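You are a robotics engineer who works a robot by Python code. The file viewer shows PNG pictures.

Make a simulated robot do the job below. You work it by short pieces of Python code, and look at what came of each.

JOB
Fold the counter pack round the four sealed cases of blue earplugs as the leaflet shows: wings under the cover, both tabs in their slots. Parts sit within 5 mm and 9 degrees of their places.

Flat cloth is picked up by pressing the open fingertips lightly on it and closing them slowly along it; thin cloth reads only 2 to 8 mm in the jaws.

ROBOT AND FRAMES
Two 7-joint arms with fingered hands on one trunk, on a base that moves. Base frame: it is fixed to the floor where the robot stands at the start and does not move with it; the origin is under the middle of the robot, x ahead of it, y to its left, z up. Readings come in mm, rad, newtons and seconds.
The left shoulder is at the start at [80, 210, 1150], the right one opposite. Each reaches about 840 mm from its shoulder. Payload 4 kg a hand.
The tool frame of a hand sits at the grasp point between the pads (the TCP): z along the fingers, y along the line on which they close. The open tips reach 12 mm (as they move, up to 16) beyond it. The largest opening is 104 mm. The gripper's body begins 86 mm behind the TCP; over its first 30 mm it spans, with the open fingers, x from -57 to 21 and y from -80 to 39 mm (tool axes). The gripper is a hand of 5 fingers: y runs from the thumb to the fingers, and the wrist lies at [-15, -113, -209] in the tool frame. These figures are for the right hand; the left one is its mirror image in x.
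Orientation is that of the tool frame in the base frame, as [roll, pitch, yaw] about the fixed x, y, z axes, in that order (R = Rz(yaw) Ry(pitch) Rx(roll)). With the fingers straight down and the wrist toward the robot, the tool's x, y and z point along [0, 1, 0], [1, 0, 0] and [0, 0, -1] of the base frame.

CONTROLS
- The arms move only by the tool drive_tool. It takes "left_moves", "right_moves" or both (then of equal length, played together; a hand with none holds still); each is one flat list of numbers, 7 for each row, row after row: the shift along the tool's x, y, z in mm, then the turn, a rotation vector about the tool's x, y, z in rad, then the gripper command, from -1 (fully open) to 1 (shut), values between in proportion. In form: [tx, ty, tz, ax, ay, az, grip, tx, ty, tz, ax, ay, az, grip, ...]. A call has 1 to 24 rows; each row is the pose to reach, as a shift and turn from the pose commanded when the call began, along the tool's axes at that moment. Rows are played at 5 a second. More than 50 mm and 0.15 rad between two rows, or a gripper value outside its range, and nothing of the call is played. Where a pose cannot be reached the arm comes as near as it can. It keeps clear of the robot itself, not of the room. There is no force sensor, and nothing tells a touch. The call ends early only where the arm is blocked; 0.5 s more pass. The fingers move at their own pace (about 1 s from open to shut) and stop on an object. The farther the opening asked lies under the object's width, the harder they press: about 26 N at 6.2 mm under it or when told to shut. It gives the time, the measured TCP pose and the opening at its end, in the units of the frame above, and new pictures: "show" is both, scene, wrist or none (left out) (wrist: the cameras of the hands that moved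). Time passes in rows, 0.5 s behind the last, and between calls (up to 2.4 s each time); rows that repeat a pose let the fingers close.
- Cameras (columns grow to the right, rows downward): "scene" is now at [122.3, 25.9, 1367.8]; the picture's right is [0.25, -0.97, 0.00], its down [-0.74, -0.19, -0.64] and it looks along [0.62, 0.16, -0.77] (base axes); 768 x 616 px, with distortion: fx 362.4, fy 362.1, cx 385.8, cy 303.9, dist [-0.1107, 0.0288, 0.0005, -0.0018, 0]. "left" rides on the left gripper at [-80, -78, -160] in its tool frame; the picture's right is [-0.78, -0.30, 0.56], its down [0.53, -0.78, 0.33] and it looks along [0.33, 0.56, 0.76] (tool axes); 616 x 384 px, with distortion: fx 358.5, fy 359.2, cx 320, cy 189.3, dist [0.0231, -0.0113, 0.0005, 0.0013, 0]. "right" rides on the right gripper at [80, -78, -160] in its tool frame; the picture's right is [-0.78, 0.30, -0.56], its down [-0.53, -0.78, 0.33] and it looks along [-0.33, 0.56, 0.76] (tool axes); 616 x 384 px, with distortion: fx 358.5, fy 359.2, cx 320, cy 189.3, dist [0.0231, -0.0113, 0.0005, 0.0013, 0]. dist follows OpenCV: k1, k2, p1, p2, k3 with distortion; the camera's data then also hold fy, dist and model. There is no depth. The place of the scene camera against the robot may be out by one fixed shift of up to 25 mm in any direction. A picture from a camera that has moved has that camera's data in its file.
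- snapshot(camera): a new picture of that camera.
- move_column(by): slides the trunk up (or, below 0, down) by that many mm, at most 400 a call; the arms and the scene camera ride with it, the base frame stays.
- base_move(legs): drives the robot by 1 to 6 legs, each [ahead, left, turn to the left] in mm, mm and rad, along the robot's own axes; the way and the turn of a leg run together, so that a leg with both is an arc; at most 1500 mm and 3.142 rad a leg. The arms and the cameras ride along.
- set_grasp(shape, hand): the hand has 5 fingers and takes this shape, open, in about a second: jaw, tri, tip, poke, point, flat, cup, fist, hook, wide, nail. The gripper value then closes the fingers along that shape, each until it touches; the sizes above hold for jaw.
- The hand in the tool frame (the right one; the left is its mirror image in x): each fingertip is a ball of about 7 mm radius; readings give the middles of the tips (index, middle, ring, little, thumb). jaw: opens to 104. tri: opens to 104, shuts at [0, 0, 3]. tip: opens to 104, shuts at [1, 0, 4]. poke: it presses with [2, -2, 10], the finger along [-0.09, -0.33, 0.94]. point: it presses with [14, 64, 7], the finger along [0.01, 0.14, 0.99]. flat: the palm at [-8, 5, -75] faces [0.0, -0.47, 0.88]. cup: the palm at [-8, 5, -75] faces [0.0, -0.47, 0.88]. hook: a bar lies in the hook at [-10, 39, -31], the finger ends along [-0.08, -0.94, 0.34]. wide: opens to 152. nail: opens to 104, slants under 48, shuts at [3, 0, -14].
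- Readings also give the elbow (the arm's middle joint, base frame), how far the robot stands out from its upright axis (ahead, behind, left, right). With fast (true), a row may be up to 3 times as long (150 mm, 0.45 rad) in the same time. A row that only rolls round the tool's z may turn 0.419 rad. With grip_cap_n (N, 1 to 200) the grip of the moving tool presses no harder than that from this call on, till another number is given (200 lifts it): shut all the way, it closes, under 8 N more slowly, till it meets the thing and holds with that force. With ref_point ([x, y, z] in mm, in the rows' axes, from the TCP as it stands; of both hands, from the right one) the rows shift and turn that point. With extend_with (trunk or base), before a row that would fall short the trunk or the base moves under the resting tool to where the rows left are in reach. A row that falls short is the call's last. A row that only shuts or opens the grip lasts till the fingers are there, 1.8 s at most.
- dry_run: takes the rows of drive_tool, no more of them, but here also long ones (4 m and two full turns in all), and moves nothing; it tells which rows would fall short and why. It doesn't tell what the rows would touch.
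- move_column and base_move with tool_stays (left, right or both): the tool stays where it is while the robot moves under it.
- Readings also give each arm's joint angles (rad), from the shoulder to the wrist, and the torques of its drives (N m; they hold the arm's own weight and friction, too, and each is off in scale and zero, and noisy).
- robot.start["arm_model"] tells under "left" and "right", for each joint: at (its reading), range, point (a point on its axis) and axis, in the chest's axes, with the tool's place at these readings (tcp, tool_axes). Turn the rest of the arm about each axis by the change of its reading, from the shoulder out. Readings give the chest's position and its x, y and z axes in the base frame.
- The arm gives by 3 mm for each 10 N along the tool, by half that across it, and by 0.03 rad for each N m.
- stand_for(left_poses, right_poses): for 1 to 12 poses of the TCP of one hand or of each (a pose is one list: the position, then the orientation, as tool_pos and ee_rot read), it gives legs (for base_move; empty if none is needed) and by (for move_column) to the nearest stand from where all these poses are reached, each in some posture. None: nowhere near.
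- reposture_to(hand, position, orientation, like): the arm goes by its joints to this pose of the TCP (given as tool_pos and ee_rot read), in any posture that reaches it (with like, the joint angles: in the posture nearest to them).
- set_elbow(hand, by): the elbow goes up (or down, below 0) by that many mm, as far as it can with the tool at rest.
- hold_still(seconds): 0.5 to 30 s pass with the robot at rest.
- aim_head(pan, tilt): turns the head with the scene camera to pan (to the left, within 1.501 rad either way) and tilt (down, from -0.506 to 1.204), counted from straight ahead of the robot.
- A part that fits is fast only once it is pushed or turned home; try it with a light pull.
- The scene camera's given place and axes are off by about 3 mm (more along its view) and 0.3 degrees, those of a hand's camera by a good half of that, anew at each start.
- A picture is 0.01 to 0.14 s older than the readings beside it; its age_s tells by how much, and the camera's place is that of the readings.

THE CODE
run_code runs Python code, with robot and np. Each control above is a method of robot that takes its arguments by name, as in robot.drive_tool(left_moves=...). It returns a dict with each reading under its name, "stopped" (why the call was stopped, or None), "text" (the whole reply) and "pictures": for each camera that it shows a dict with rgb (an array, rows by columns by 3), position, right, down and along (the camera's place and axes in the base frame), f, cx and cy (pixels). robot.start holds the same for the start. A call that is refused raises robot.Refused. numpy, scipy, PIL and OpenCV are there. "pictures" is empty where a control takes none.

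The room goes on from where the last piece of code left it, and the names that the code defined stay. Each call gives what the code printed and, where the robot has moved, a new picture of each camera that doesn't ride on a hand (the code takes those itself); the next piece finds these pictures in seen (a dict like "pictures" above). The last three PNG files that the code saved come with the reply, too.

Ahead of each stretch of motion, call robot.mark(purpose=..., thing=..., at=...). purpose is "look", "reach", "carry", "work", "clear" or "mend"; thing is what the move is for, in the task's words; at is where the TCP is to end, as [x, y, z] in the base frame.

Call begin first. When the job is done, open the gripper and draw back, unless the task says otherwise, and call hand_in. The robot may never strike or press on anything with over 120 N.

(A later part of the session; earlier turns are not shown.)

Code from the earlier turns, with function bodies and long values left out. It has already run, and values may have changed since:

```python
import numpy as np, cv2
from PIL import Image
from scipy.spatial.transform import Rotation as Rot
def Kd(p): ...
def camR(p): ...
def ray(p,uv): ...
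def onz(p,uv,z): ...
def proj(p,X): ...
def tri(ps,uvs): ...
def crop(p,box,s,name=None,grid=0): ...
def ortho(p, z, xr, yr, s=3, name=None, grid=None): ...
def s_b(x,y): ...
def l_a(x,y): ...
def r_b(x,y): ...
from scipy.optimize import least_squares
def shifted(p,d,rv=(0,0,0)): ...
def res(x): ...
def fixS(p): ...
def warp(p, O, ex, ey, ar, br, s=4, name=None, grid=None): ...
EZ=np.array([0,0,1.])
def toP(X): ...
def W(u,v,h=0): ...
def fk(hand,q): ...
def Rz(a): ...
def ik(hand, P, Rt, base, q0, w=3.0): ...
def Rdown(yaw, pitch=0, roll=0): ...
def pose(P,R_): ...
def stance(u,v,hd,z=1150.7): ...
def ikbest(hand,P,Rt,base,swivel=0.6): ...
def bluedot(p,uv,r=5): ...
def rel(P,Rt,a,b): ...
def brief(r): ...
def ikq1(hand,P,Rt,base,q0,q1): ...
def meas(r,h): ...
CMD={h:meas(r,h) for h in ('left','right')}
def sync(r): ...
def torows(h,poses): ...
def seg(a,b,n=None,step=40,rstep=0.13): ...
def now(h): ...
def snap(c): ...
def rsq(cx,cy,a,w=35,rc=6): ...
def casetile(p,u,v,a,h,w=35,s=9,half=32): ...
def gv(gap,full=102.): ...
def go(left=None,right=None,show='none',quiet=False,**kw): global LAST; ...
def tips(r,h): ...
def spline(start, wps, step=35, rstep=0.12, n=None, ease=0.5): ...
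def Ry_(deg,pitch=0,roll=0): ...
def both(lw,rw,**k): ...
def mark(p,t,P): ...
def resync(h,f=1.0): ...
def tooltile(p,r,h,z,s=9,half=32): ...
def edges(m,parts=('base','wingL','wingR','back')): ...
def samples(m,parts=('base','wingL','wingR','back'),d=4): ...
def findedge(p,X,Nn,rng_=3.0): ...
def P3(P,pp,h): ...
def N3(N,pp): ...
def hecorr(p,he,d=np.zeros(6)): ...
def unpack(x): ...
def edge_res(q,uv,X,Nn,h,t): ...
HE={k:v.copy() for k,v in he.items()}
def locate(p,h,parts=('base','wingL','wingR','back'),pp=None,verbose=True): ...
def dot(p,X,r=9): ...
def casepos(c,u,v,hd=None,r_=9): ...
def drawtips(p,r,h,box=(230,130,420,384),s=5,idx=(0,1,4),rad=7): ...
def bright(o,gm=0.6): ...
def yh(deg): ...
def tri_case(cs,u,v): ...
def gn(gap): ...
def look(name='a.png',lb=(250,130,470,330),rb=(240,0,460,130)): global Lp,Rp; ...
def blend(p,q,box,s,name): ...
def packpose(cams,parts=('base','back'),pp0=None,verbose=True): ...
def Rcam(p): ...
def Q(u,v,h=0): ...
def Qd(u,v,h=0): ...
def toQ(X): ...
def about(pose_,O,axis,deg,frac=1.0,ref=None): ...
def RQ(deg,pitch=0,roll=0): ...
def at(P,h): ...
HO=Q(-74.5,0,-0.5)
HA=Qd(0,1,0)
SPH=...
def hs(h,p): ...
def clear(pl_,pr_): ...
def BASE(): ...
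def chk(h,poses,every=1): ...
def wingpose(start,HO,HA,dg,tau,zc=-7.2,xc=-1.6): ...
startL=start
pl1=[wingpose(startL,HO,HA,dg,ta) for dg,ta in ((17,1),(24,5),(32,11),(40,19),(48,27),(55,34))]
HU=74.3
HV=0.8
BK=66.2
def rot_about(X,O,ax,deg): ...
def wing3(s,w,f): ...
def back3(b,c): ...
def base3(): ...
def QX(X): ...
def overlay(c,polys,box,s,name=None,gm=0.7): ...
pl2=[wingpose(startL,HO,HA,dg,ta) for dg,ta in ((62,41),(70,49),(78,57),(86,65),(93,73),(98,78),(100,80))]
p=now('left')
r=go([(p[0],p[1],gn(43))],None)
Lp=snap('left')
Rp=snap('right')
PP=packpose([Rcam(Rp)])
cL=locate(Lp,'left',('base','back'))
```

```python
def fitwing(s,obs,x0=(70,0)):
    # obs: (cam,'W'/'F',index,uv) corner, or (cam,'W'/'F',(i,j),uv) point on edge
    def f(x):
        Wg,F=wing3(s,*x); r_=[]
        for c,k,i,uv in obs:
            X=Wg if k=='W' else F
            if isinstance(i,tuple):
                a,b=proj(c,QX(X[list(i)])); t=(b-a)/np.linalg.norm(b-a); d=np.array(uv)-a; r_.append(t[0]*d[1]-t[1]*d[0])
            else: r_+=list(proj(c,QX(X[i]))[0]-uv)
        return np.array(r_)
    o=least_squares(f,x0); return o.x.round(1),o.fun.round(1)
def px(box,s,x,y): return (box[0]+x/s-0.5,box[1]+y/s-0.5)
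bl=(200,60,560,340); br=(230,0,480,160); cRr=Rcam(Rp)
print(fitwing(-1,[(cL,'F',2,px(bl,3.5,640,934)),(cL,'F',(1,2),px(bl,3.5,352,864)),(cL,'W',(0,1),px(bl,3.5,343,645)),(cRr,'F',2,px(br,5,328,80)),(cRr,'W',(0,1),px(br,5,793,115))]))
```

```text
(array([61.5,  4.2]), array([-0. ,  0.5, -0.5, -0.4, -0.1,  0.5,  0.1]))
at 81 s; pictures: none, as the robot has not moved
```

```python
def fingers(gap):
    y=gap/2+7
    I=np.array([[1.5,y,-14,7],[3,y+14,-21,7.5],[4,min(y+27,56),-43,8.5],[5,40,-80,10]]); T=np.array([[1.3,-y,-15,8],[1,-y-23,-24,9],[0,-55,-55,13],[0,-50,-75,22]])
    M=np.array([[-9,-4,-47,7],[-9,3,-35,7.5],[-10,27,-38,8.5],[-11,38,-78,10]]); Rg=np.array([[-25,-7,-55,7],[-25,0,-42,7.5],[-26,24,-42,8.5]]); Lt=np.array([[-36,-8,-62,7],[-40,18,-50,8]])
    out={}
    for k,X in zip('ITMRL',(I,T,M,Rg,Lt)): out[k]=np.concatenate([np.linspace(X[i],X[i+1],4) for i in range(len(X)-1)])
    out['B']=SPH[:7]; return out
from matplotlib.path import Path as MPath
def polydist(P,X):
    n=np.cross(X[1]-X[0],X[-1]-X[0]); 
    n=sum(np.cross(X[i]-X[0],X[i+1]-X[0]) for i in range(1,len(X)-1)); n=n/np.linalg.norm(n); e1=(X[1]-X[0])/np.linalg.norm(X[1]-X[0]); e2=np.cross(n,e1)
    ins=MPath(np.c_[(X-X[0])@e1,(X-X[0])@e2]).contains_points(np.c_[(P-X[0])@e1,(P-X[0])@e2]); d=np.full(len(P),1e9)
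    for i in range(len(X)):
        a,b=X[i],X[(i+1)%len(X)]; t=np.clip((P-a)@(b-a)/((b-a)@(b-a)),0,1); d=np.minimum(d,np.linalg.norm(P-a-t[:,None]*(b-a),axis=1))
    return np.where(ins,np.abs((P-X[0])@n),d)
CASETOP=np.array([[-71,-37,17.5],[71,-37,17.5],[71,0,17.5],[-71,0,17.5]],float); TABLE=np.array([[-250,-128,0],[700,-128,0],[700,160,0],[-250,160,0]],float)
LEAF=np.array([[-160,161,0],[262,161,0],[262,307,262],[-160,307,262]],float)
def hdist(h,p,polys,F=None):
    F=fingers((1-p[2])*52) if F is None else F; o={}
    for k,S in F.items():
        S=S.copy()
        if h=='left': S[:,0]*=-1
        P=toQ(p[0]+S[:,:3]@p[1].T); o[k]=int(round(min((polydist(P,X)-S[:,3]).min() for X in polys)))
    return o
def tippose(h,Cq,R_,g_,which='I'):
    S=fingers((1-g_)*52)[which][0,:3].copy()
    if h=='left': S[0]*=-1
    return (QX(Cq)[0]-R_@S,R_,g_)
def wingpt(s,w,sd,v,off):  # point at sd from the hinge, off outside the wing's outer face
    a=np.radians(w); return np.array([s*(HU+sd*np.cos(a)+off*np.sin(a)),v,sd*np.sin(a)-off*np.cos(a)])
print(toQ(CMD['left'][0]+CMD['left'][1]@np.array([-1.5,28.7,-14])))
g43=gn(43); Rpush=RQ(-30)
p1=wingpose(startL,HO,HA,62,48); p1=(p1[0]+Qd(0,2,4),p1[1],g43)
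p2=tippose('left',wingpt(-1,61.5,48,11,12),Rpush,g43); p3=tippose('left',wingpt(-1,61.5,47,-4,10),Rpush,g43)
ap=spline(now('left'),[p1,p2,p3],step=14,ease=0.2)
for p in ap: print(toQ(p[0]).round(),hdist('left',p,wing3(-1,61.5,4)))
ws=(70,80,90,99,106,111,114)
push=[tippose('left',wingpt(-1,w,46,-4,8),Rpush,g43) for w in ws]
for p,w in zip(push,ws): print(w,hdist('left',p,wing3(-1,w,4)),hdist('left',p,[CASETOP])['I'],clear(p,now('right')))
```

```text
Traceback (most recent call last):
  File "code52", line 9, in <module>
    from matplotlib.path import Path as MPath
ModuleNotFoundError: No module named 'matplotlib'
at 81 s; pictures: none, as the robot has not moved
```

```python
def polydist(P,X):
    n=sum(np.cross(X[i]-X[0],X[i+1]-X[0]) for i in range(1,len(X)-1)); n=n/np.linalg.norm(n); e1=(X[1]-X[0])/np.linalg.norm(X[1]-X[0]); e2=np.cross(n,e1)
    poly=np.c_[(X-X[0])@e1,(X-X[0])@e2].astype(np.float32)
    ins=np.array([cv2.pointPolygonTest(poly,(float(a),float(b)),False)>0 for a,b in np.c_[(P-X[0])@e1,(P-X[0])@e2]]); d=np.full(len(P),1e9)
    for i in range(len(X)):
        a,b=X[i],X[(i+1)%len(X)]; t=np.clip((P-a)@(b-a)/((b-a)@(b-a)),0,1); d=np.minimum(d,np.linalg.norm(P-a-t[:,None]*(b-a),axis=1))
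    return np.where(ins,np.abs((P-X[0])@n),d)
CASETOP=np.array([[-71,-37,17.5],[71,-37,17.5],[71,0,17.5],[-71,0,17.5]],float); TABLE=np.array([[-250,-128,0],[700,-128,0],[700,160,0],[-250,160,0]],float)
LEAF=np.array([[-160,161,0],[262,161,0],[262,307,262],[-160,307,262]],float)
def hdist(h,p,polys,F=None):
    F=fingers((1-p[2])*52) if F is None else F; o={}
    for k,S in F.items():
        S=S.copy()
        if h=='left': S[:,0]*=-1
        P=toQ(p[0]+S[:,:3]@p[1].T); o[k]=int(round(min((polydist(P,X)-S[:,3]).min() for X in polys)))
    return o
def tippose(h,Cq,R_,g_,which='I'):
    S=fingers((1-g_)*52)[which][0,:3].copy()
    if h=='left': S[0]*=-1
    return (QX(Cq)[0]-R_@S,R_,g_)
def wingpt(s,w,sd,v,off):  # point at sd from the hinge, off outside the wing's outer face
    a=np.radians(w); return np.array([s*(HU+sd*np.cos(a)+off*np.sin(a)),v,sd*np.sin(a)-off*np.cos(a)])
print(toQ(CMD['left'][0]+CMD['left'][1]@np.array([-1.5,28.7,-14])))
g43=gn(43); Rpush=RQ(-30)
p1=wingpose(startL,HO,HA,62,48); p1=(p1[0]+Qd(0,2,4),p1[1],g43)
p2=tippose('left',wingpt(-1,61.5,48,11,12),Rpush,g43); p3=tippose('left',wingpt(-1,61.5,47,-4,10),Rpush,g43)
ap=spline(now('left'),[p1,p2,p3],step=14,ease=0.2)
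for p in ap: print(toQ(p[0]).round(),hdist('left',p,wing3(-1,61.5,4)))
ws=(70,80,90,99,106,111,114)
push=[tippose('left',wingpt(-1,w,46,-4,8),Rpush,g43) for w in ws]
for p,w in zip(push,ws): print(w,hdist('left',p,wing3(-1,w,4)),hdist('left',p,[CASETOP])['I'],clear(p,now('right')))
```

```text
[-66.13821091  10.98170013  51.11455467]
[-82. -20.  50.] {'I': 19, 'T': 24, 'M': 29, 'R': 32, 'L': 44, 'B': 55}
[-94. -19.  49.] {'I': 11, 'T': 13, 'M': 23, 'R': 30, 'L': 44, 'B': 51}
[-103.  -18.   47.] {'I': 7, 'T': 6, 'M': 20, 'R': 31, 'L': 46, 'B': 48}
[-109.  -17.   45.] {'I': 6, 'T': 5, 'M': 18, 'R': 32, 'L': 48, 'B': 46}
[-114.  -15.   39.] {'I': 6, 'T': 9, 'M': 16, 'R': 31, 'L': 48, 'B': 42}
[-118.  -14.   32.] {'I': 7, 'T': 17, 'M': 15, 'R': 31, 'L': 48, 'B': 37}
[-121.  -13.   26.] {'I': 9, 'T': 25, 'M': 15, 'R': 31, 'L': 48, 'B': 33}
[-123.  -13.   23.] {'I': 9, 'T': 30, 'M': 15, 'R': 32, 'L': 48, 'B': 31}
[-123.  -16.   22.] {'I': 7, 'T': 31, 'M': 14, 'R': 30, 'L': 47, 'B': 29}
[-121.  -28.   23.] {'I': -3, 'T': 30, 'M': 8, 'R': 24, 'L': 42, 'B': 24}
70 {'I': -4, 'T': 29, 'M': 9, 'R': 24, 'L': 42, 'B': 24} 28 (89, (10, 10))
80 {'I': -3, 'T': 30, 'M': 11, 'R': 27, 'L': 45, 'B': 27} 26 (84, (10, 9))
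90 {'I': -3, 'T': 31, 'M': 14, 'R': 29, 'L': 47, 'B': 30} 24 (78, (10, 9))
99 {'I': -2, 'T': 30, 'M': 16, 'R': 32, 'L': 49, 'B': 34} 22 (72, (10, 9))
106 {'I': -2, 'T': 29, 'M': 18, 'R': 33, 'L': 51, 'B': 37} 22 (68, (10, 9))
111 {'I': -2, 'T': 29, 'M': 19, 'R': 35, 'L': 52, 'B': 39} 21 (65, (0, 0))
114 {'I': -1, 'T': 28, 'M': 20, 'R': 35, 'L': 53, 'B': 40} 21 (62, (0, 0))
at 81 s; pictures: none, as the robot has not moved
```

```python
Rpush=RQ(-12)
p2=tippose('left',wingpt(-1,61.5,48,11,13),Rpush,g43); p3=tippose('left',wingpt(-1,61.5,47,-6,11),Rpush,g43)
ap=spline(now('left'),[p1,p2,p3],step=16,ease=0.2)
print([min(hdist('left',p,wing3(-1,61.5,4)).values()) for p in ap])
ws=(70,81,92,101,108,112,113)
push=[tippose('left',wingpt(-1,w,46,-7,8.3),Rpush,g43) for w in ws]
print([hdist('left',p,wing3(-1,w,4)) for p,w in zip(push,ws)][::3],clear(push[-1],now('right')))
mark('work','left wing of the counter pack',push[-1][0])
r=go(ap+push,None)
Lp=snap('left'); Rp=snap('right'); PP=packpose([Rcam(Rp)]); cL=locate(Lp,'left',('base','back'))
overlay(cL,base3()+list(wing3(-1,113,4)),(200,60,560,340),3.5,'a.png'); overlay(Rcam(Rp),base3()+list(wing3(-1,113,4)),(230,0,480,160),5,'b.png');
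```

```text
[18, 10, 5, 4, 6, 9, 10, 7, 0]
[{'I': -3, 'T': 16, 'M': 8, 'R': 24, 'L': 40, 'B': 21}, {'I': -1, 'T': 15, 'M': 17, 'R': 34, 'L': 51, 'B': 31}, {'I': 0, 'T': 14, 'M': 20, 'R': 37, 'L': 54, 'B': 36}] (32, (0, 0))
left P [-73.2 -40.   32.2] err [-0.1 -1.8  0.6] rot err [ 0.006  0.004 -0.   ] gap 42.8 q [ 0.98  0.49 -1.22  1.97  0.34 -1.47  0.27] elbow [-232. -369.   81.]
pack [-2.9 -1.1] 2.0 [73] 0.29
locate n 112 d [-1.3  1.   0.4] [-0.6  2.   1.1] rms 0.32
at 85 s; pictures: scene, a.png, b.png
```

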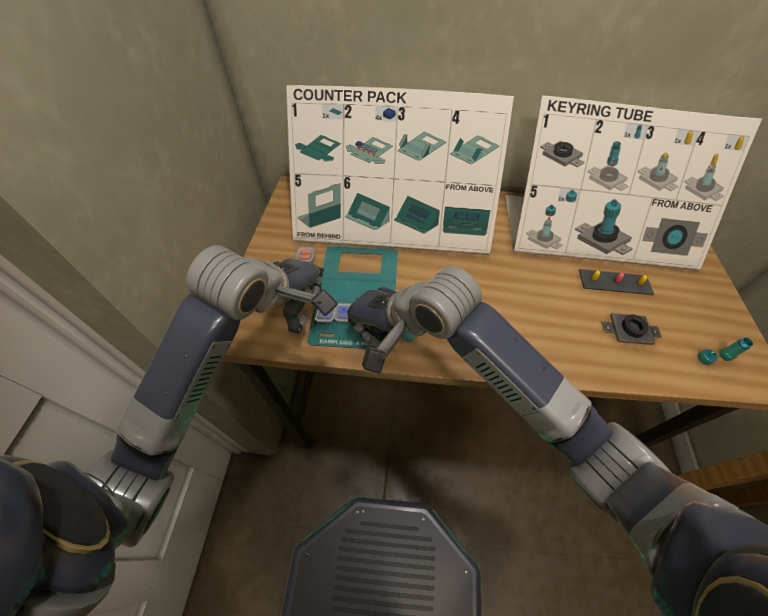

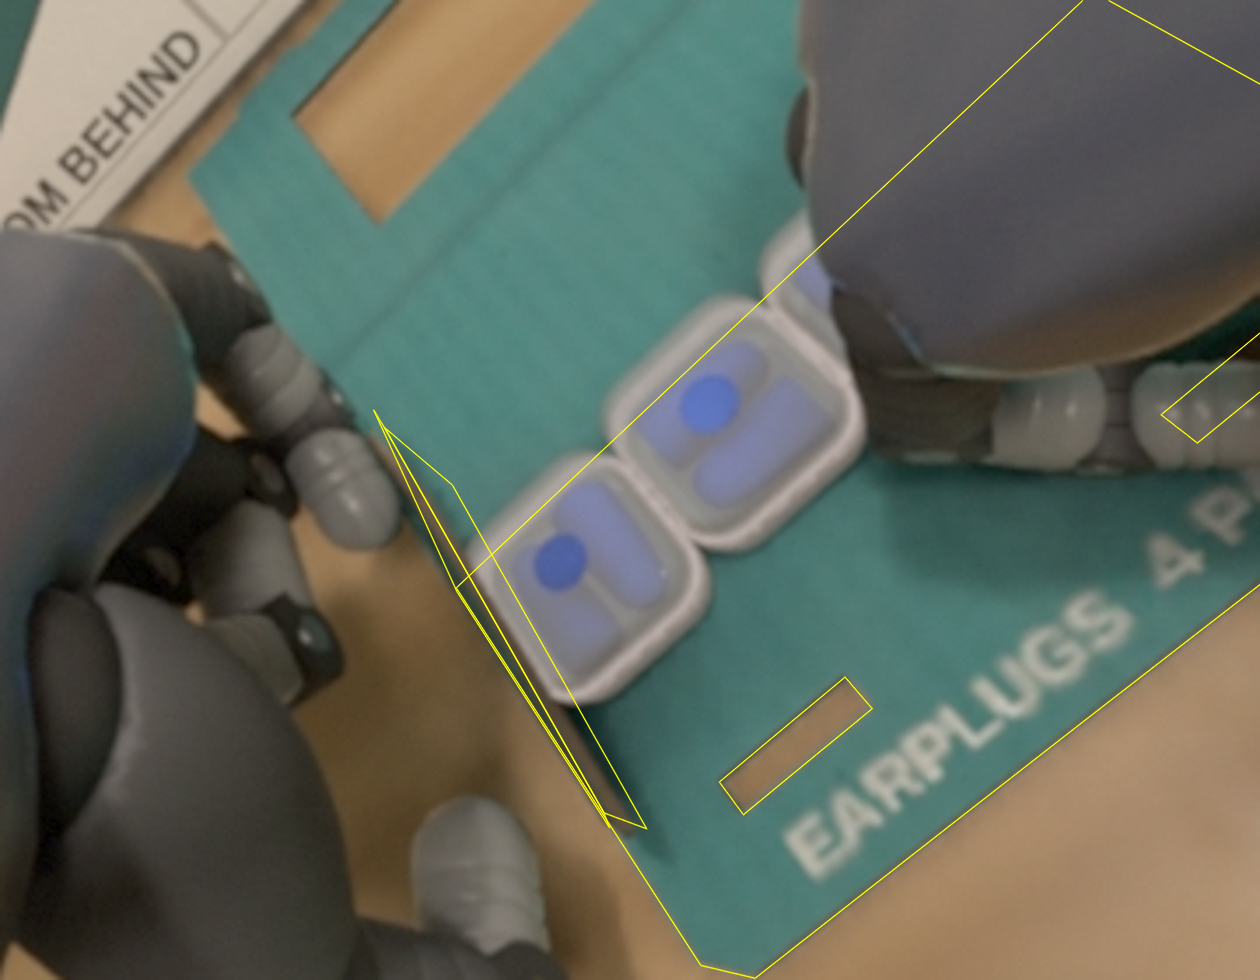

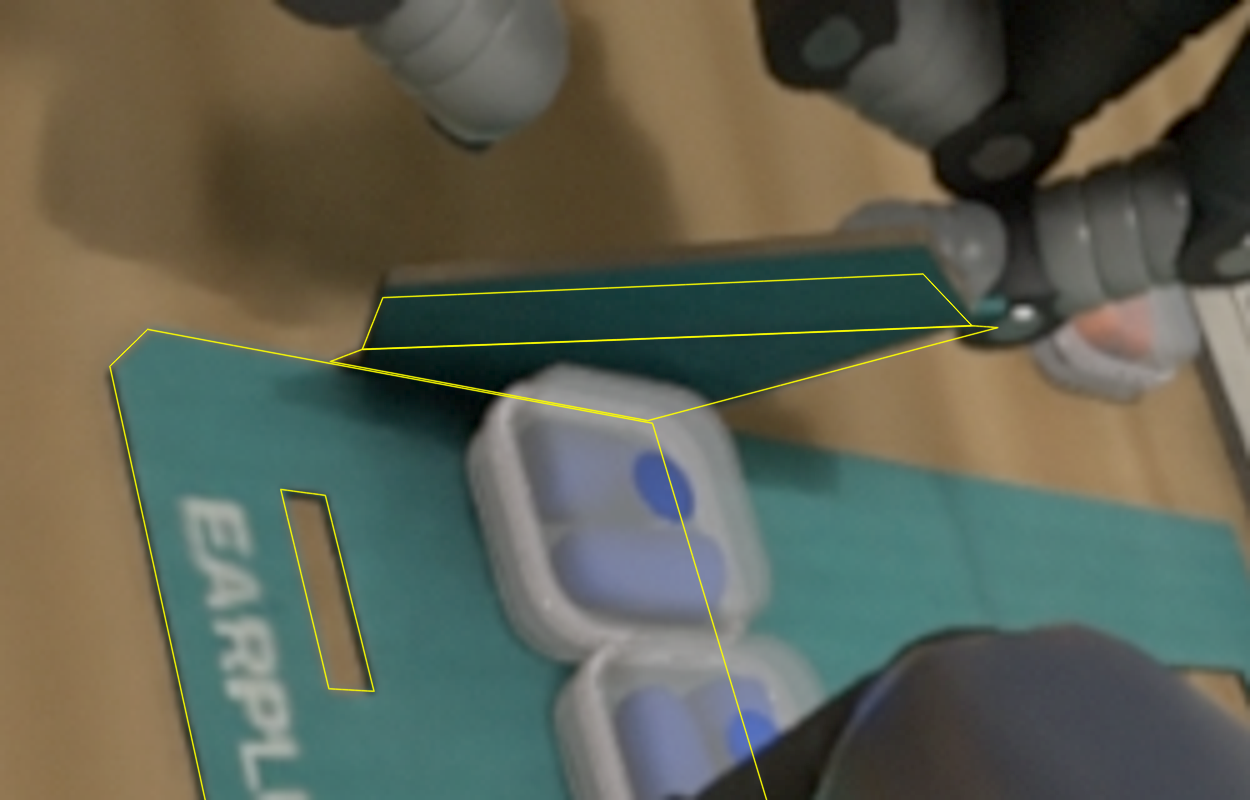

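```python
pk=tippose('left',wingpt(-1,116.5,46,-7,8.3),Rpush,g43)
r=go([pk]*13,None)
Lp=snap('left'); Rp=snap('right'); cL=locate(Lp,'left',('base','back'))
print([casepos(cL,*toP(Q(u,-20))[:2]) for u in (-50,-14)],[toQ(W(*casepos(cL,*toP(Q(u,-20))[:2]))).round(1) for u in (-50,-14)])
overlay(Rcam(Rp),base3()+list(wing3(-1,115,0)),(230,0,480,160),5,'c.png')
mark('clear','left wing of the counter pack',Q(-125,-35,30))
back=[tippose('left',wingpt(-1,w,46,-7,8.3),Rpush,g43) for w in (112,103,92,81,72,65)]
r=go(back,None)
Lp=snap('left'); Rp=snap('right'); PP=packpose([Rcam(Rp)]); cL=locate(Lp,'left',('base','back'))
overlay(cL,base3()+list(wing3(-1,75,4)),(200,60,560,340),3.5,'a.png'); overlay(Rcam(Rp),base3()+list(wing3(-1,75,4)),(230,0,480,160),5,'b.png');
```

```text
left P [-70.6 -38.8  32.1] err [-0.3 -0.7  1.2] rot err [ 0.006  0.004 -0.   ] gap 42.8 q [ 0.97  0.48 -1.22  1.97  0.34 -1.47  0.27] elbow [-229. -369.   81.]
locate n 115 d [-1.3  1.6  0.6] [-0.7  2.4 -0.2] rms 0.31
[array([-51.29228676, -23.95522143,  17.5       ]), array([-16.37383606, -19.46232639,  17.5       ])] [array([-49.1, -21.1,  17.5]), array([-14.1, -17.8,  17.5])]
left P [-110.4  -40.2   25.2] err [-0.1 -0.7  1. ] rot err [ 0.006  0.002 -0.   ] gap 43.1 q [ 1.12  0.46 -1.23  1.96  0.4  -1.43  0.13] elbow [-233. -390.   78.]
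pack [-3.  -1.2] 2.01 [78] 0.32
locate n 108 d [-1.9  0.5  0.5] [-0.2  1.   0.5] rms 0.23
at 89 s; pictures: scene, c.png, a.png, b.png
```

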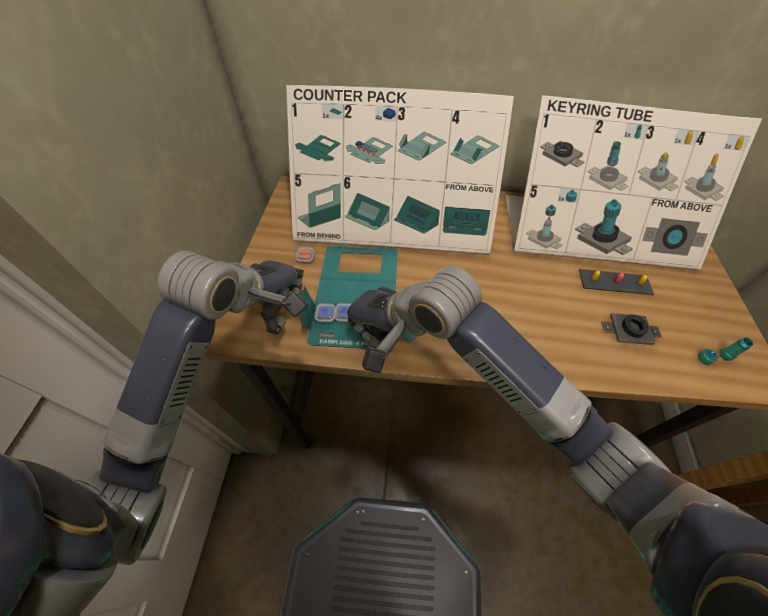

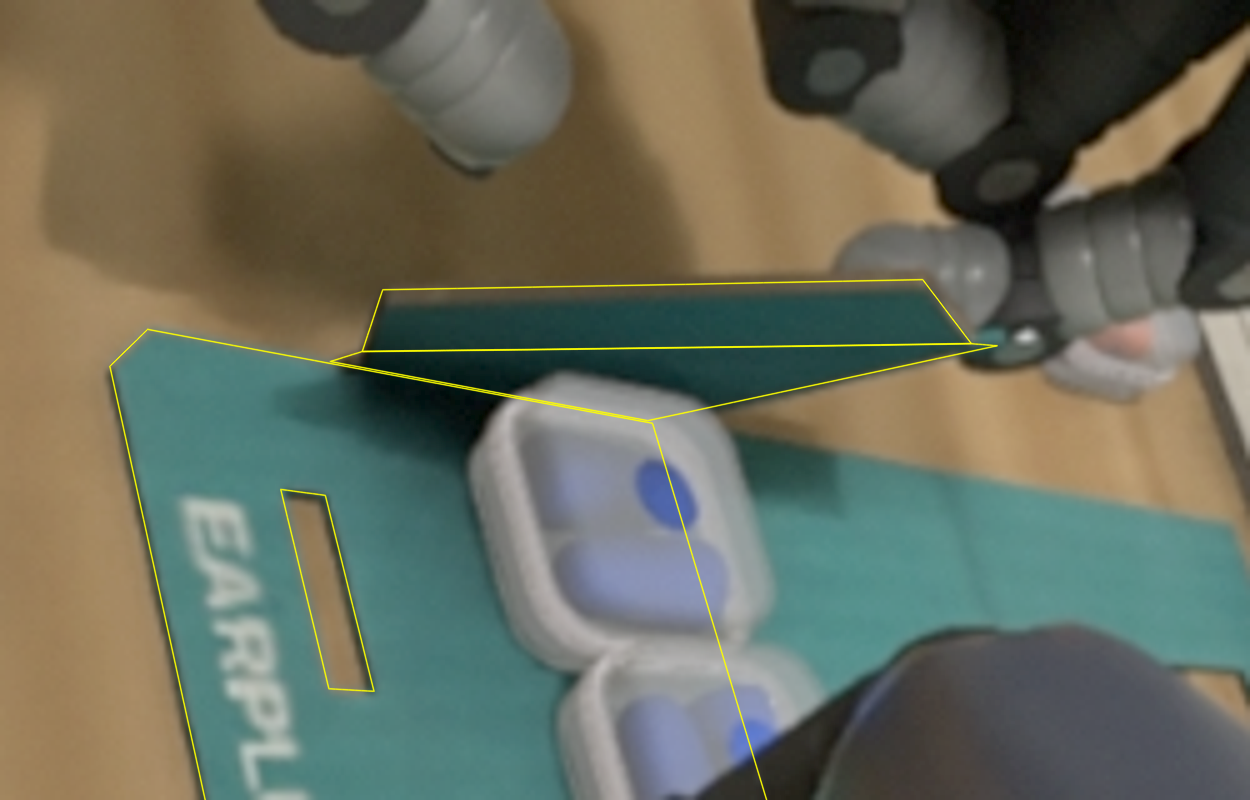

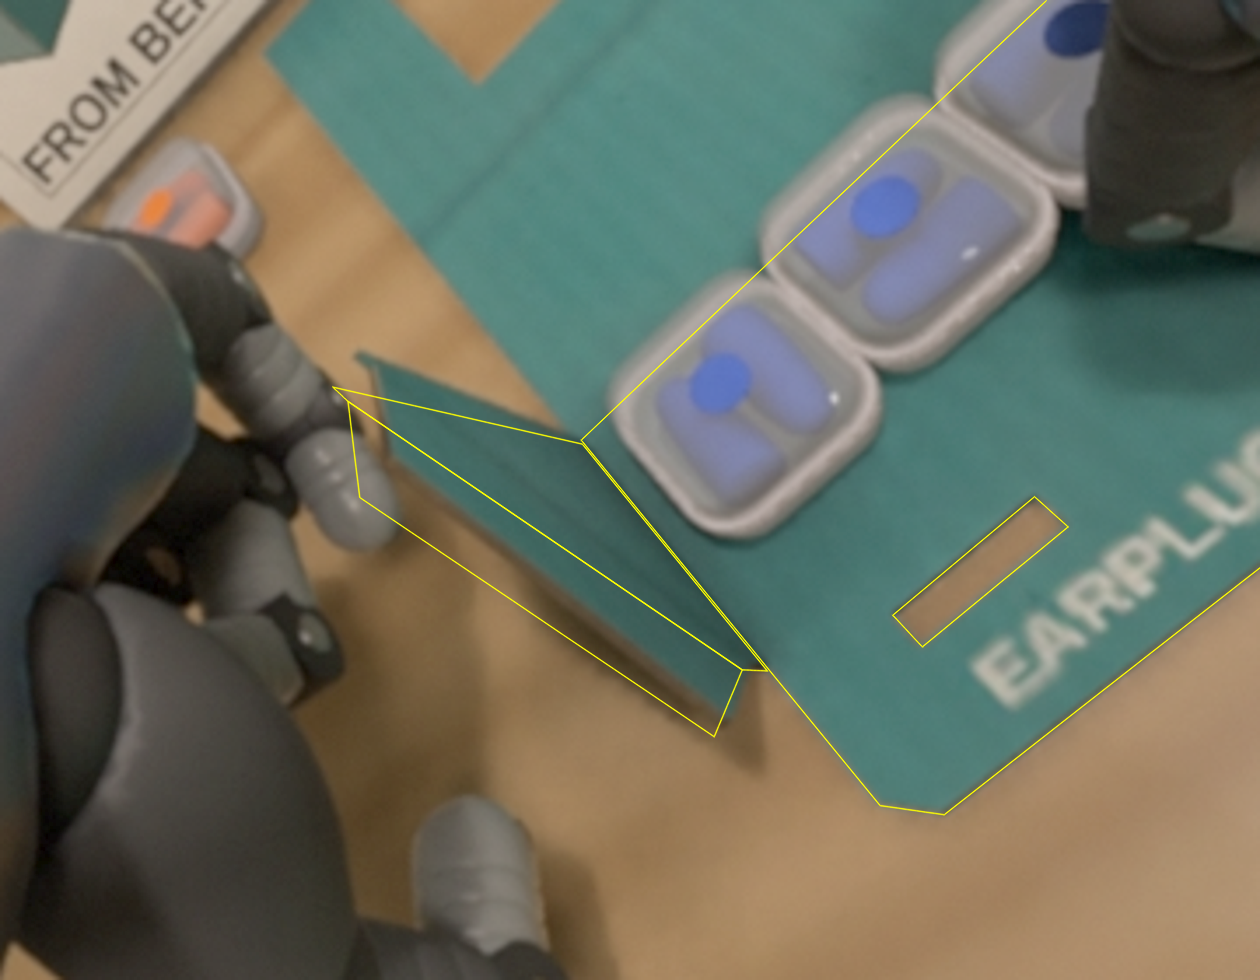

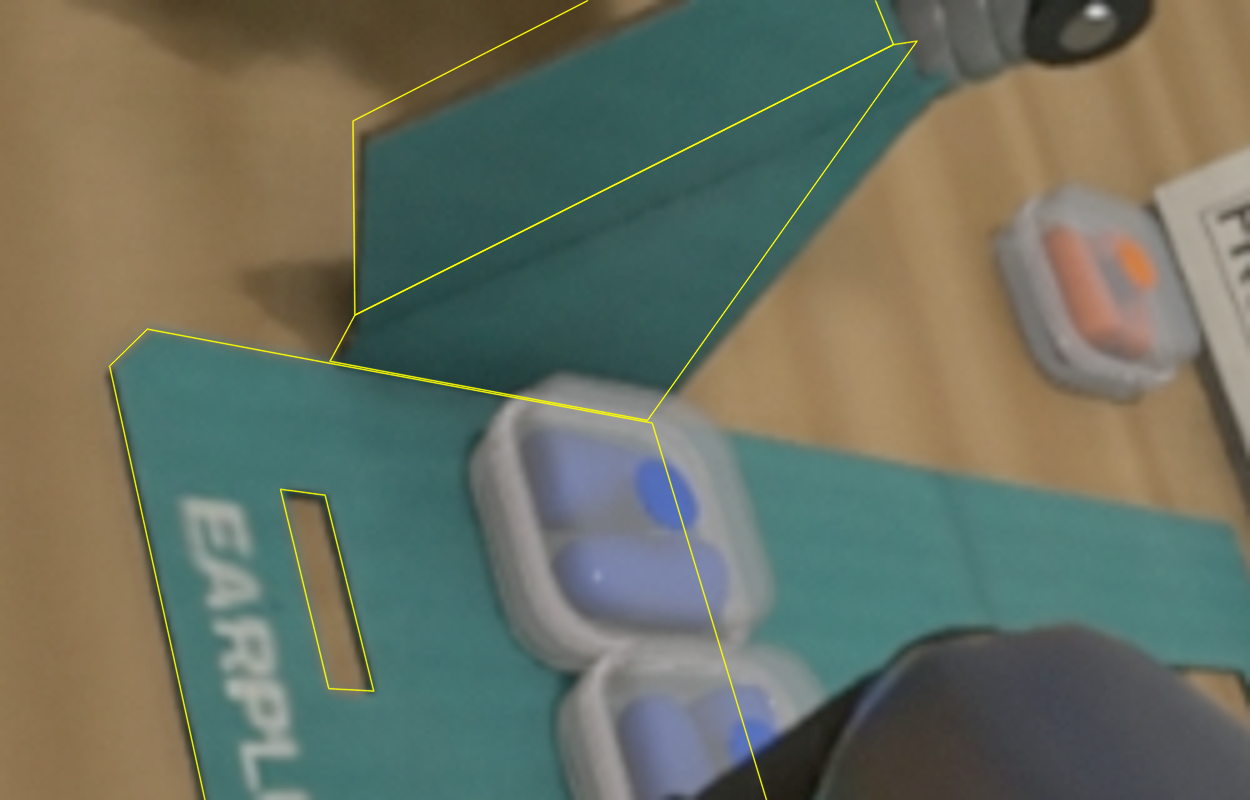

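```python
cRr=Rcam(Rp)
print(fitwing(-1,[(cL,'W',1,px(bl,3.5,357,353)),(cL,'F',2,px(bl,3.5,727,720)),(cL,'F',1,px(bl,3.5,388,452)),(cRr,'F',2,px(br,5,365,145)),(cRr,'W',(0,1),px(br,5,900,130)),(cRr,'F',(1,2),px(br,5,692,0))]))
print(hdist('left',now('left'),wing3(-1,81,2)))
```

```text
(array([81.5,  3.2]), array([-0. , -0.1,  1. ,  0.1,  1.5,  0.5, -0.8, -0.7,  0.6, -0.7]))
{'I': 9, 'T': 26, 'M': 21, 'R': 38, 'L': 54, 'B': 25}
at 89 s; pictures: none, as the robot has not moved
```

```python
WL=wing3(-1,81.5,3)
RH=RQ(-55); hl=np.array([-36,-68.5])
RR=RQ(23); tcpR=Q(131.2,-17.6)-RR@np.array([1.8,0,0]); gR=gn(40)
def HQ(u,v,h): return Q(u,v,h)
a=spline(now('left'),[(HQ(-112,-52,55),RQ(-20),gn(36)),(HQ(-85,-80,66),RQ(-42),gn(18)),(HQ(-42,-72,40),RH,1.0),(HQ(*hl,0),RH,1.0)],step=24)
b=spline(now('right'),[(W(42,-69,22),Ry_(52),1.0),(W(95,-45,40),Ry_(38),gn(25)),(at(tcpR,22),RR,gR),(at(tcpR,2),RR,gR)],n=len(a))
for p,q_ in zip(a,b): print(toQ(p[0]).round(),hdist('left',p,WL),min(hdist('left',p,[CASETOP]).values()),min(hdist('right',q_,[CASETOP]).values()),clear(p,q_))
startR=(at(tcpR,-7.5),RR,gn(18)); HOr=Q(74.5,0,-0.5); HAr=Qd(0,-1,0)
for dg,ta in ((20,2),(55,35),(80,62),(100,84),(116,100)):
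    p=wingpose(startR,HOr,HAr,dg,ta,xc=1.6); print(dg,clear(a[-1],p),hdist('right',(p[0],p[1],gn(32)),wing3(1,dg,0)))
chk('right',[wingpose(startR,HOr,HAr,dg,ta,xc=1.6) for dg,ta in ((0,0),(20,2),(55,35),(80,62),(100,84),(116,100))])
```

```text
[-111.  -42.   38.] {'I': 7, 'T': 33, 'M': 25, 'R': 41, 'L': 58, 'B': 38} 40 16 (60, (0, 0))
[-112.  -50.   53.] {'I': 9, 'T': 42, 'M': 29, 'R': 45, 'L': 62, 'B': 51} 52 25 (63, (0, 0))
[-110.  -58.   59.] {'I': 6, 'T': 47, 'M': 29, 'R': 43, 'L': 60, 'B': 56} 55 29 (70, (0, 0))
[-102.  -68.   63.] {'I': 12, 'T': 49, 'M': 28, 'R': 38, 'L': 54, 'B': 58} 58 29 (85, (0, 0))
[-91. -77.  66.] {'I': 26, 'T': 49, 'M': 32, 'R': 34, 'L': 46, 'B': 60} 62 30 (101, (0, 0))
[-73. -80.  63.] {'I': 33, 'T': 41, 'M': 38, 'R': 32, 'L': 37, 'B': 57} 62 35 (103, (10, 9))
[-49. -74.  48.] {'I': 39, 'T': 32, 'M': 39, 'R': 31, 'L': 31, 'B': 48} 49 41 (101, (10, 9))
[-40. -71.  33.] {'I': 40, 'T': 26, 'M': 36, 'R': 26, 'L': 26, 'B': 39} 35 46 (102, (0, 0))
[-37. -69.  15.] {'I': 40, 'T': 18, 'M': 33, 'R': 22, 'L': 18, 'B': 29} 22 44 (100, (0, 0))
[-36. -68.   0.] {'I': 40, 'T': 16, 'M': 28, 'R': 18, 'L': 12, 'B': 21} 13 40 (99, (0, 0))
20 (51, (0, 0)) {'I': 0, 'T': 1, 'M': 20, 'R': 31, 'L': 46, 'B': 49}
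55 (29, (4, 0)) {'I': 0, 'T': 0, 'M': 17, 'R': 28, 'L': 43, 'B': 45}
80 (19, (4, 0)) {'I': 0, 'T': -1, 'M': 15, 'R': 28, 'L': 44, 'B': 43}
100 (17, (4, 0)) {'I': -1, 'T': -1, 'M': 15, 'R': 29, 'L': 45, 'B': 42}
116 (12, (4, 0)) {'I': -1, 'T': -1, 'M': 16, 'R': 31, 'L': 47, 'B': 43}
[133. -17.  -8.] z [ 0.  0. -1.] q [ 0.41  0.5  -1.03  1.69  0.27 -1.3   0.28] e 0.0 elb [ 381. -310.   80.] clear (74, (0, 0))
[132. -17.  13.] z [ 0.31 -0.   -0.95] q [ 0.18  0.7  -1.07  1.61  0.16 -1.59  0.39] e 0.0 elb [ 362. -247.  113.] clear (23, (0, 0))
[111. -19.  40.] z [ 0.38 -0.21 -0.9 ] q [-0.05  0.9  -0.93  1.39  0.3  -1.82  0.49] e 0.0 elb [ 318. -199.  152.] clear (-1, (0, 0))
[ 88. -20.  50.] z [ 0.33 -0.33 -0.88] q [-0.18  0.98 -0.85  1.22  0.34 -1.9   0.63] e 0.0 elb [ 285. -185.  171.] clear (24, (0, 0))
[ 68. -20.  50.] z [ 0.28 -0.38 -0.88] q [-0.26  1.01 -0.82  1.12  0.33 -1.92  0.78] e 0.0 elb [ 264. -183.  179.] clear (26, (4, 0))
[ 53. -20.  45.] z [ 0.25 -0.38 -0.89] q [-0.33  1.03 -0.81  1.05  0.3  -1.92  0.9 ] e 0.0 elb [ 247. -184.  183.] clear (17, (4, 0))
[ 53. -20.  45.] z [ 0.25 -0.38 -0.89] q [-0.33  1.03 -0.81  1.05  0.3  -1.92  0.9 ] e 0.0 elb [ 247. -184.  183.] clear (17, (4, 0))
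at 89 s; pictures: none, as the robot has not moved
```

```python
mark('reach','right wing of the counter pack',at(tcpR,-8))
a+=[(HQ(*hl,h),RH,1.0) for h in (-6,-9.5,-11.3)]
b+=[(at(tcpR,h),RR,gR) for h in (-1,-2.5,-3)]
r=go(a,b,grip_cap_n=8)
def qtips(r,h): P,Rm=meas(r,h); return toQ(P+np.array(r[h+'_fingertips'])@Rm.T)[[0,4]].round(1)
print(qtips(r,'left'),qtips(r,'right'),r['right_fingertips'][0],r['right_fingertips'][4])
Lp=snap('left'); Rp=snap('right')
PP=packpose([hecorr(Lp,HE['left']),hecorr(Rp,HE['right'])],('base','back','wingR'))
cLhold=locate(Lp,'left',('base','back','wingR')); cR=locate(Rp,'right',('base','back','wingR'))
def Lcam(p): q=dict(cLhold); q['rgb']=p['rgb']; return q
overlay(cR,base3()+list(wing3(1,0,0)),(60,20,420,340),3.3,'a.png'); overlay(cLhold,base3()+list(wing3(1,0,0)),(140,0,420,190),4.5,'b.png')
def cq(c,u,v=-19,r_=9): return toQ(W(*casepos(c,*toP(Q(u,v))[:2],None,r_)))[:2].round(1)
print(cq(cR,57,-16),cq(cR,21))
```

```text
left P [-35.7 -69.6  -6.7] err [0.8 1.3 4.6] rot err [-0.004  0.    -0.003] gap 0.0 q [ 1.11  0.51 -1.32  1.83  0.85 -1.36 -0.53] elbow [-243. -385.   83.]
right P [129.5 -13.2  -3.9] err [-1.   0.2 -0.9] rot err [-0.004  0.004 -0.   ] gap 40.1 q [ 0.42  0.52 -1.04  1.7   0.29 -1.31  0.29] elbow [ 384. -308.   86.]
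[[-30.4 -70.    7.5]
 [-38.5 -74.    9.3]] [[120.3   8.   10.8]
 [141.5 -41.6  11. ]] [1.1, 27.3, -14.6] [1.0, -26.6, -15.0]
pack [-1.4 -3. ] 1.98 [97, 112] 0.52
locate n 97 d [-0.1 -0.2  0.2] [0.1 0.8 0.4] rms 0.23
locate n 118 d [0.1 0.1 0.5] [-0.2  1.2 -0.9] rms 0.25
[ 56.  -15.8] [ 21.  -18.6]
at 93 s; pictures: scene, a.png, b.png
```

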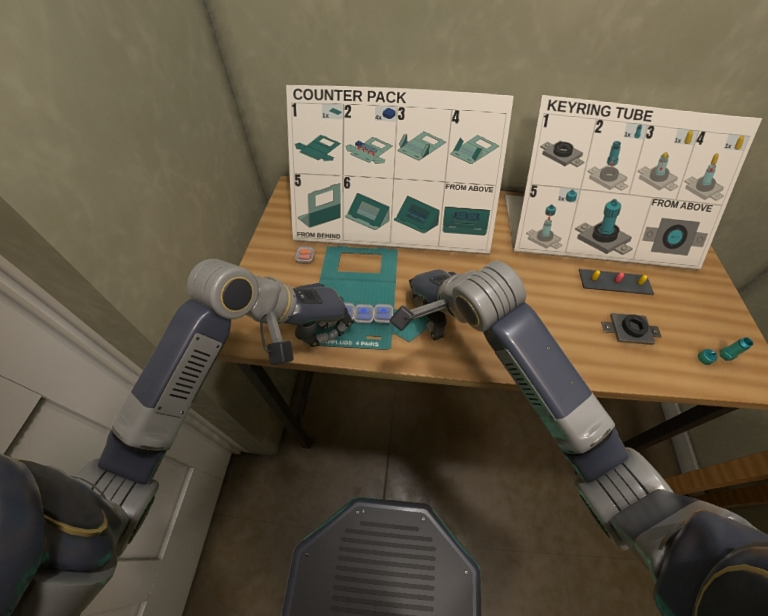

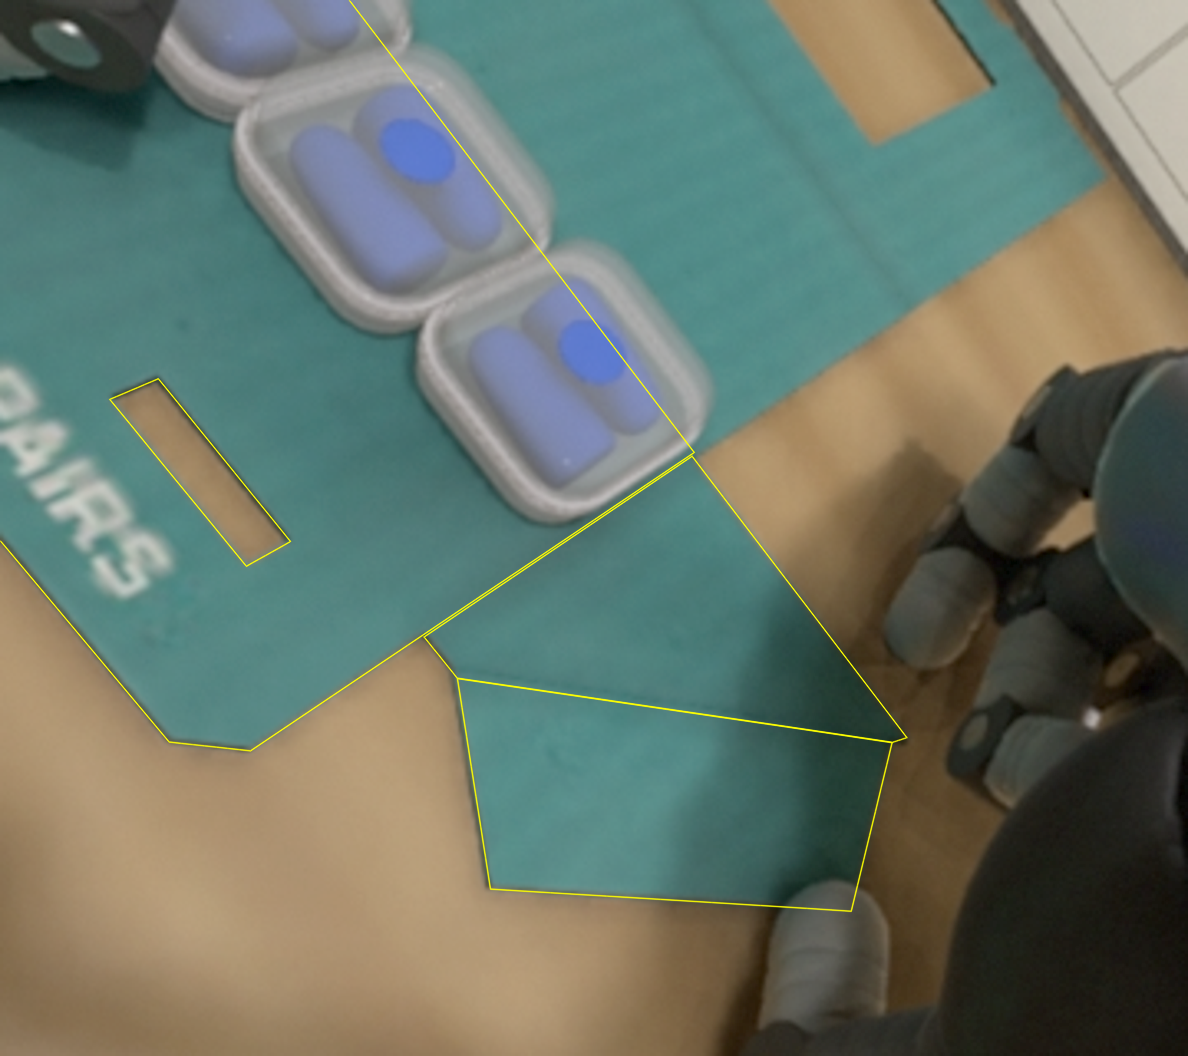

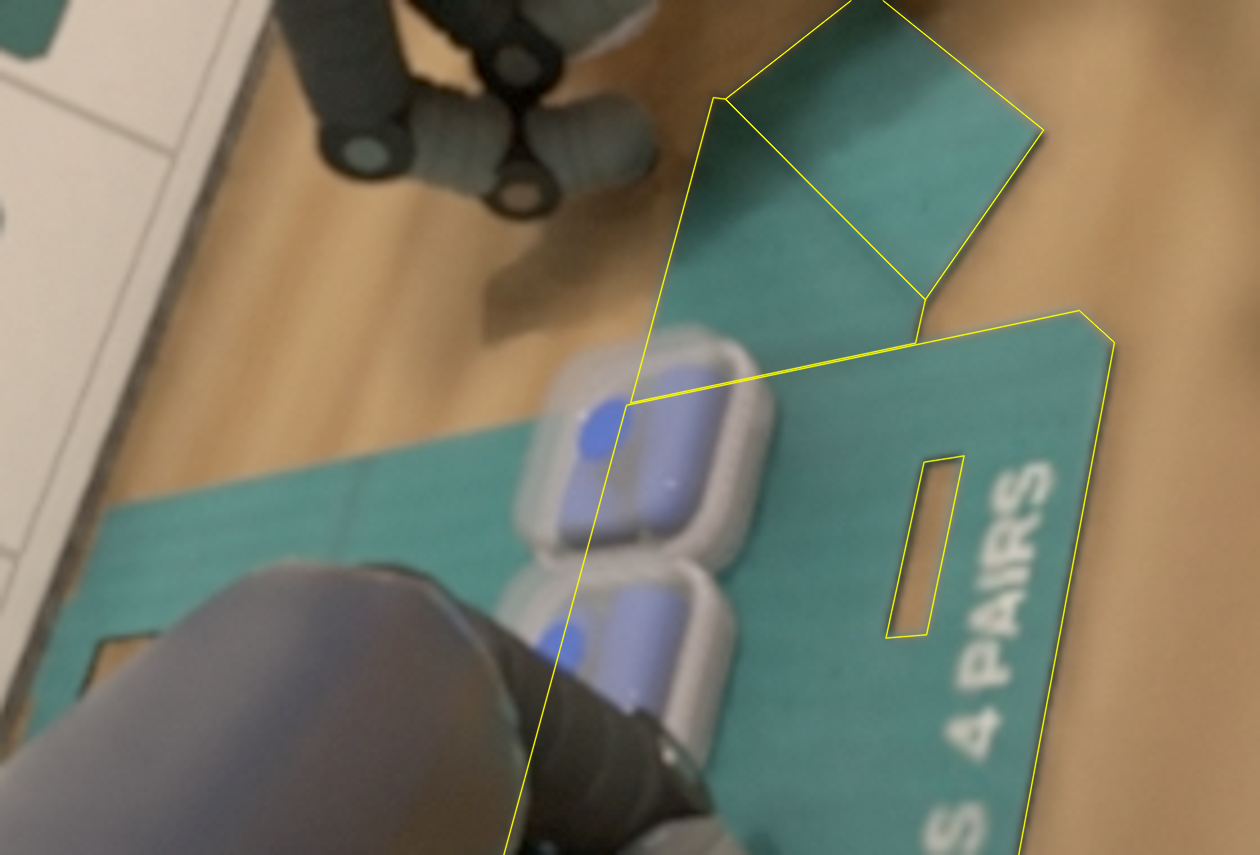

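```python
mark('work','right wing of the counter pack',Q(53,-20,45))
tR=CMD['right'][0]+Qd(2.2,-3.0)
r=go(None,[(at(tR,h),RR,gR) for h in (-4,-6.5,-8.3,-9.2)]); print(qtips(r,'right'),r['right_joint torques'])
ez=(meas(r,'right')[0]-CMD['right'][0])[2]
if ez<0.3:
    r=go(None,[(at(tR,-10.3),RR,gR)]); print(qtips(r,'right'))
P0=CMD['right'][0].copy()
r=go(None,[(P0,RR,gn(18))]*3,grip_cap_n=5); print(qtips(r,'right'))
hR=toP(meas(r,'right')[0])[2]+0.7
Lp=snap('left'); Rp=snap('right'); PP=packpose([Lcam(Lp)],('base','back','wingR'))
overlay(Lcam(Lp),base3(),(140,0,420,190),4.5,'b.png'); crop(Rp,(200,130,420,384),4,'a.png');
```

```text
right P [132.8 -16.5  -7.9] err [ 0.  -0.1  1.3] rot err [-0.004  0.004 -0.   ] gap 40.2 q [ 0.44  0.49 -1.05  1.7   0.28 -1.3   0.27] elbow [ 384. -315.   79.]
[[121.9   6.6   6.8]
 [143.1 -43.    7. ]] [0.2, 7.24, 0.41, 5.43, -0.19, 0.42, -0.15]
right P [133.  -16.4  -8.3] err [ 0.3 -0.1  0.9] rot err [-0.007  0.004  0.002] gap 34.3 q [ 0.44  0.49 -1.05  1.7   0.28 -1.3   0.27] elbow [ 384. -315.   79.]
[[122.6   3.6   6.8]
 [141.5 -41.8   6.4]]
pack [-1.1 -3.1] 1.8 [94] 0.23
at 95 s; pictures: scene, b.png, a.png
```

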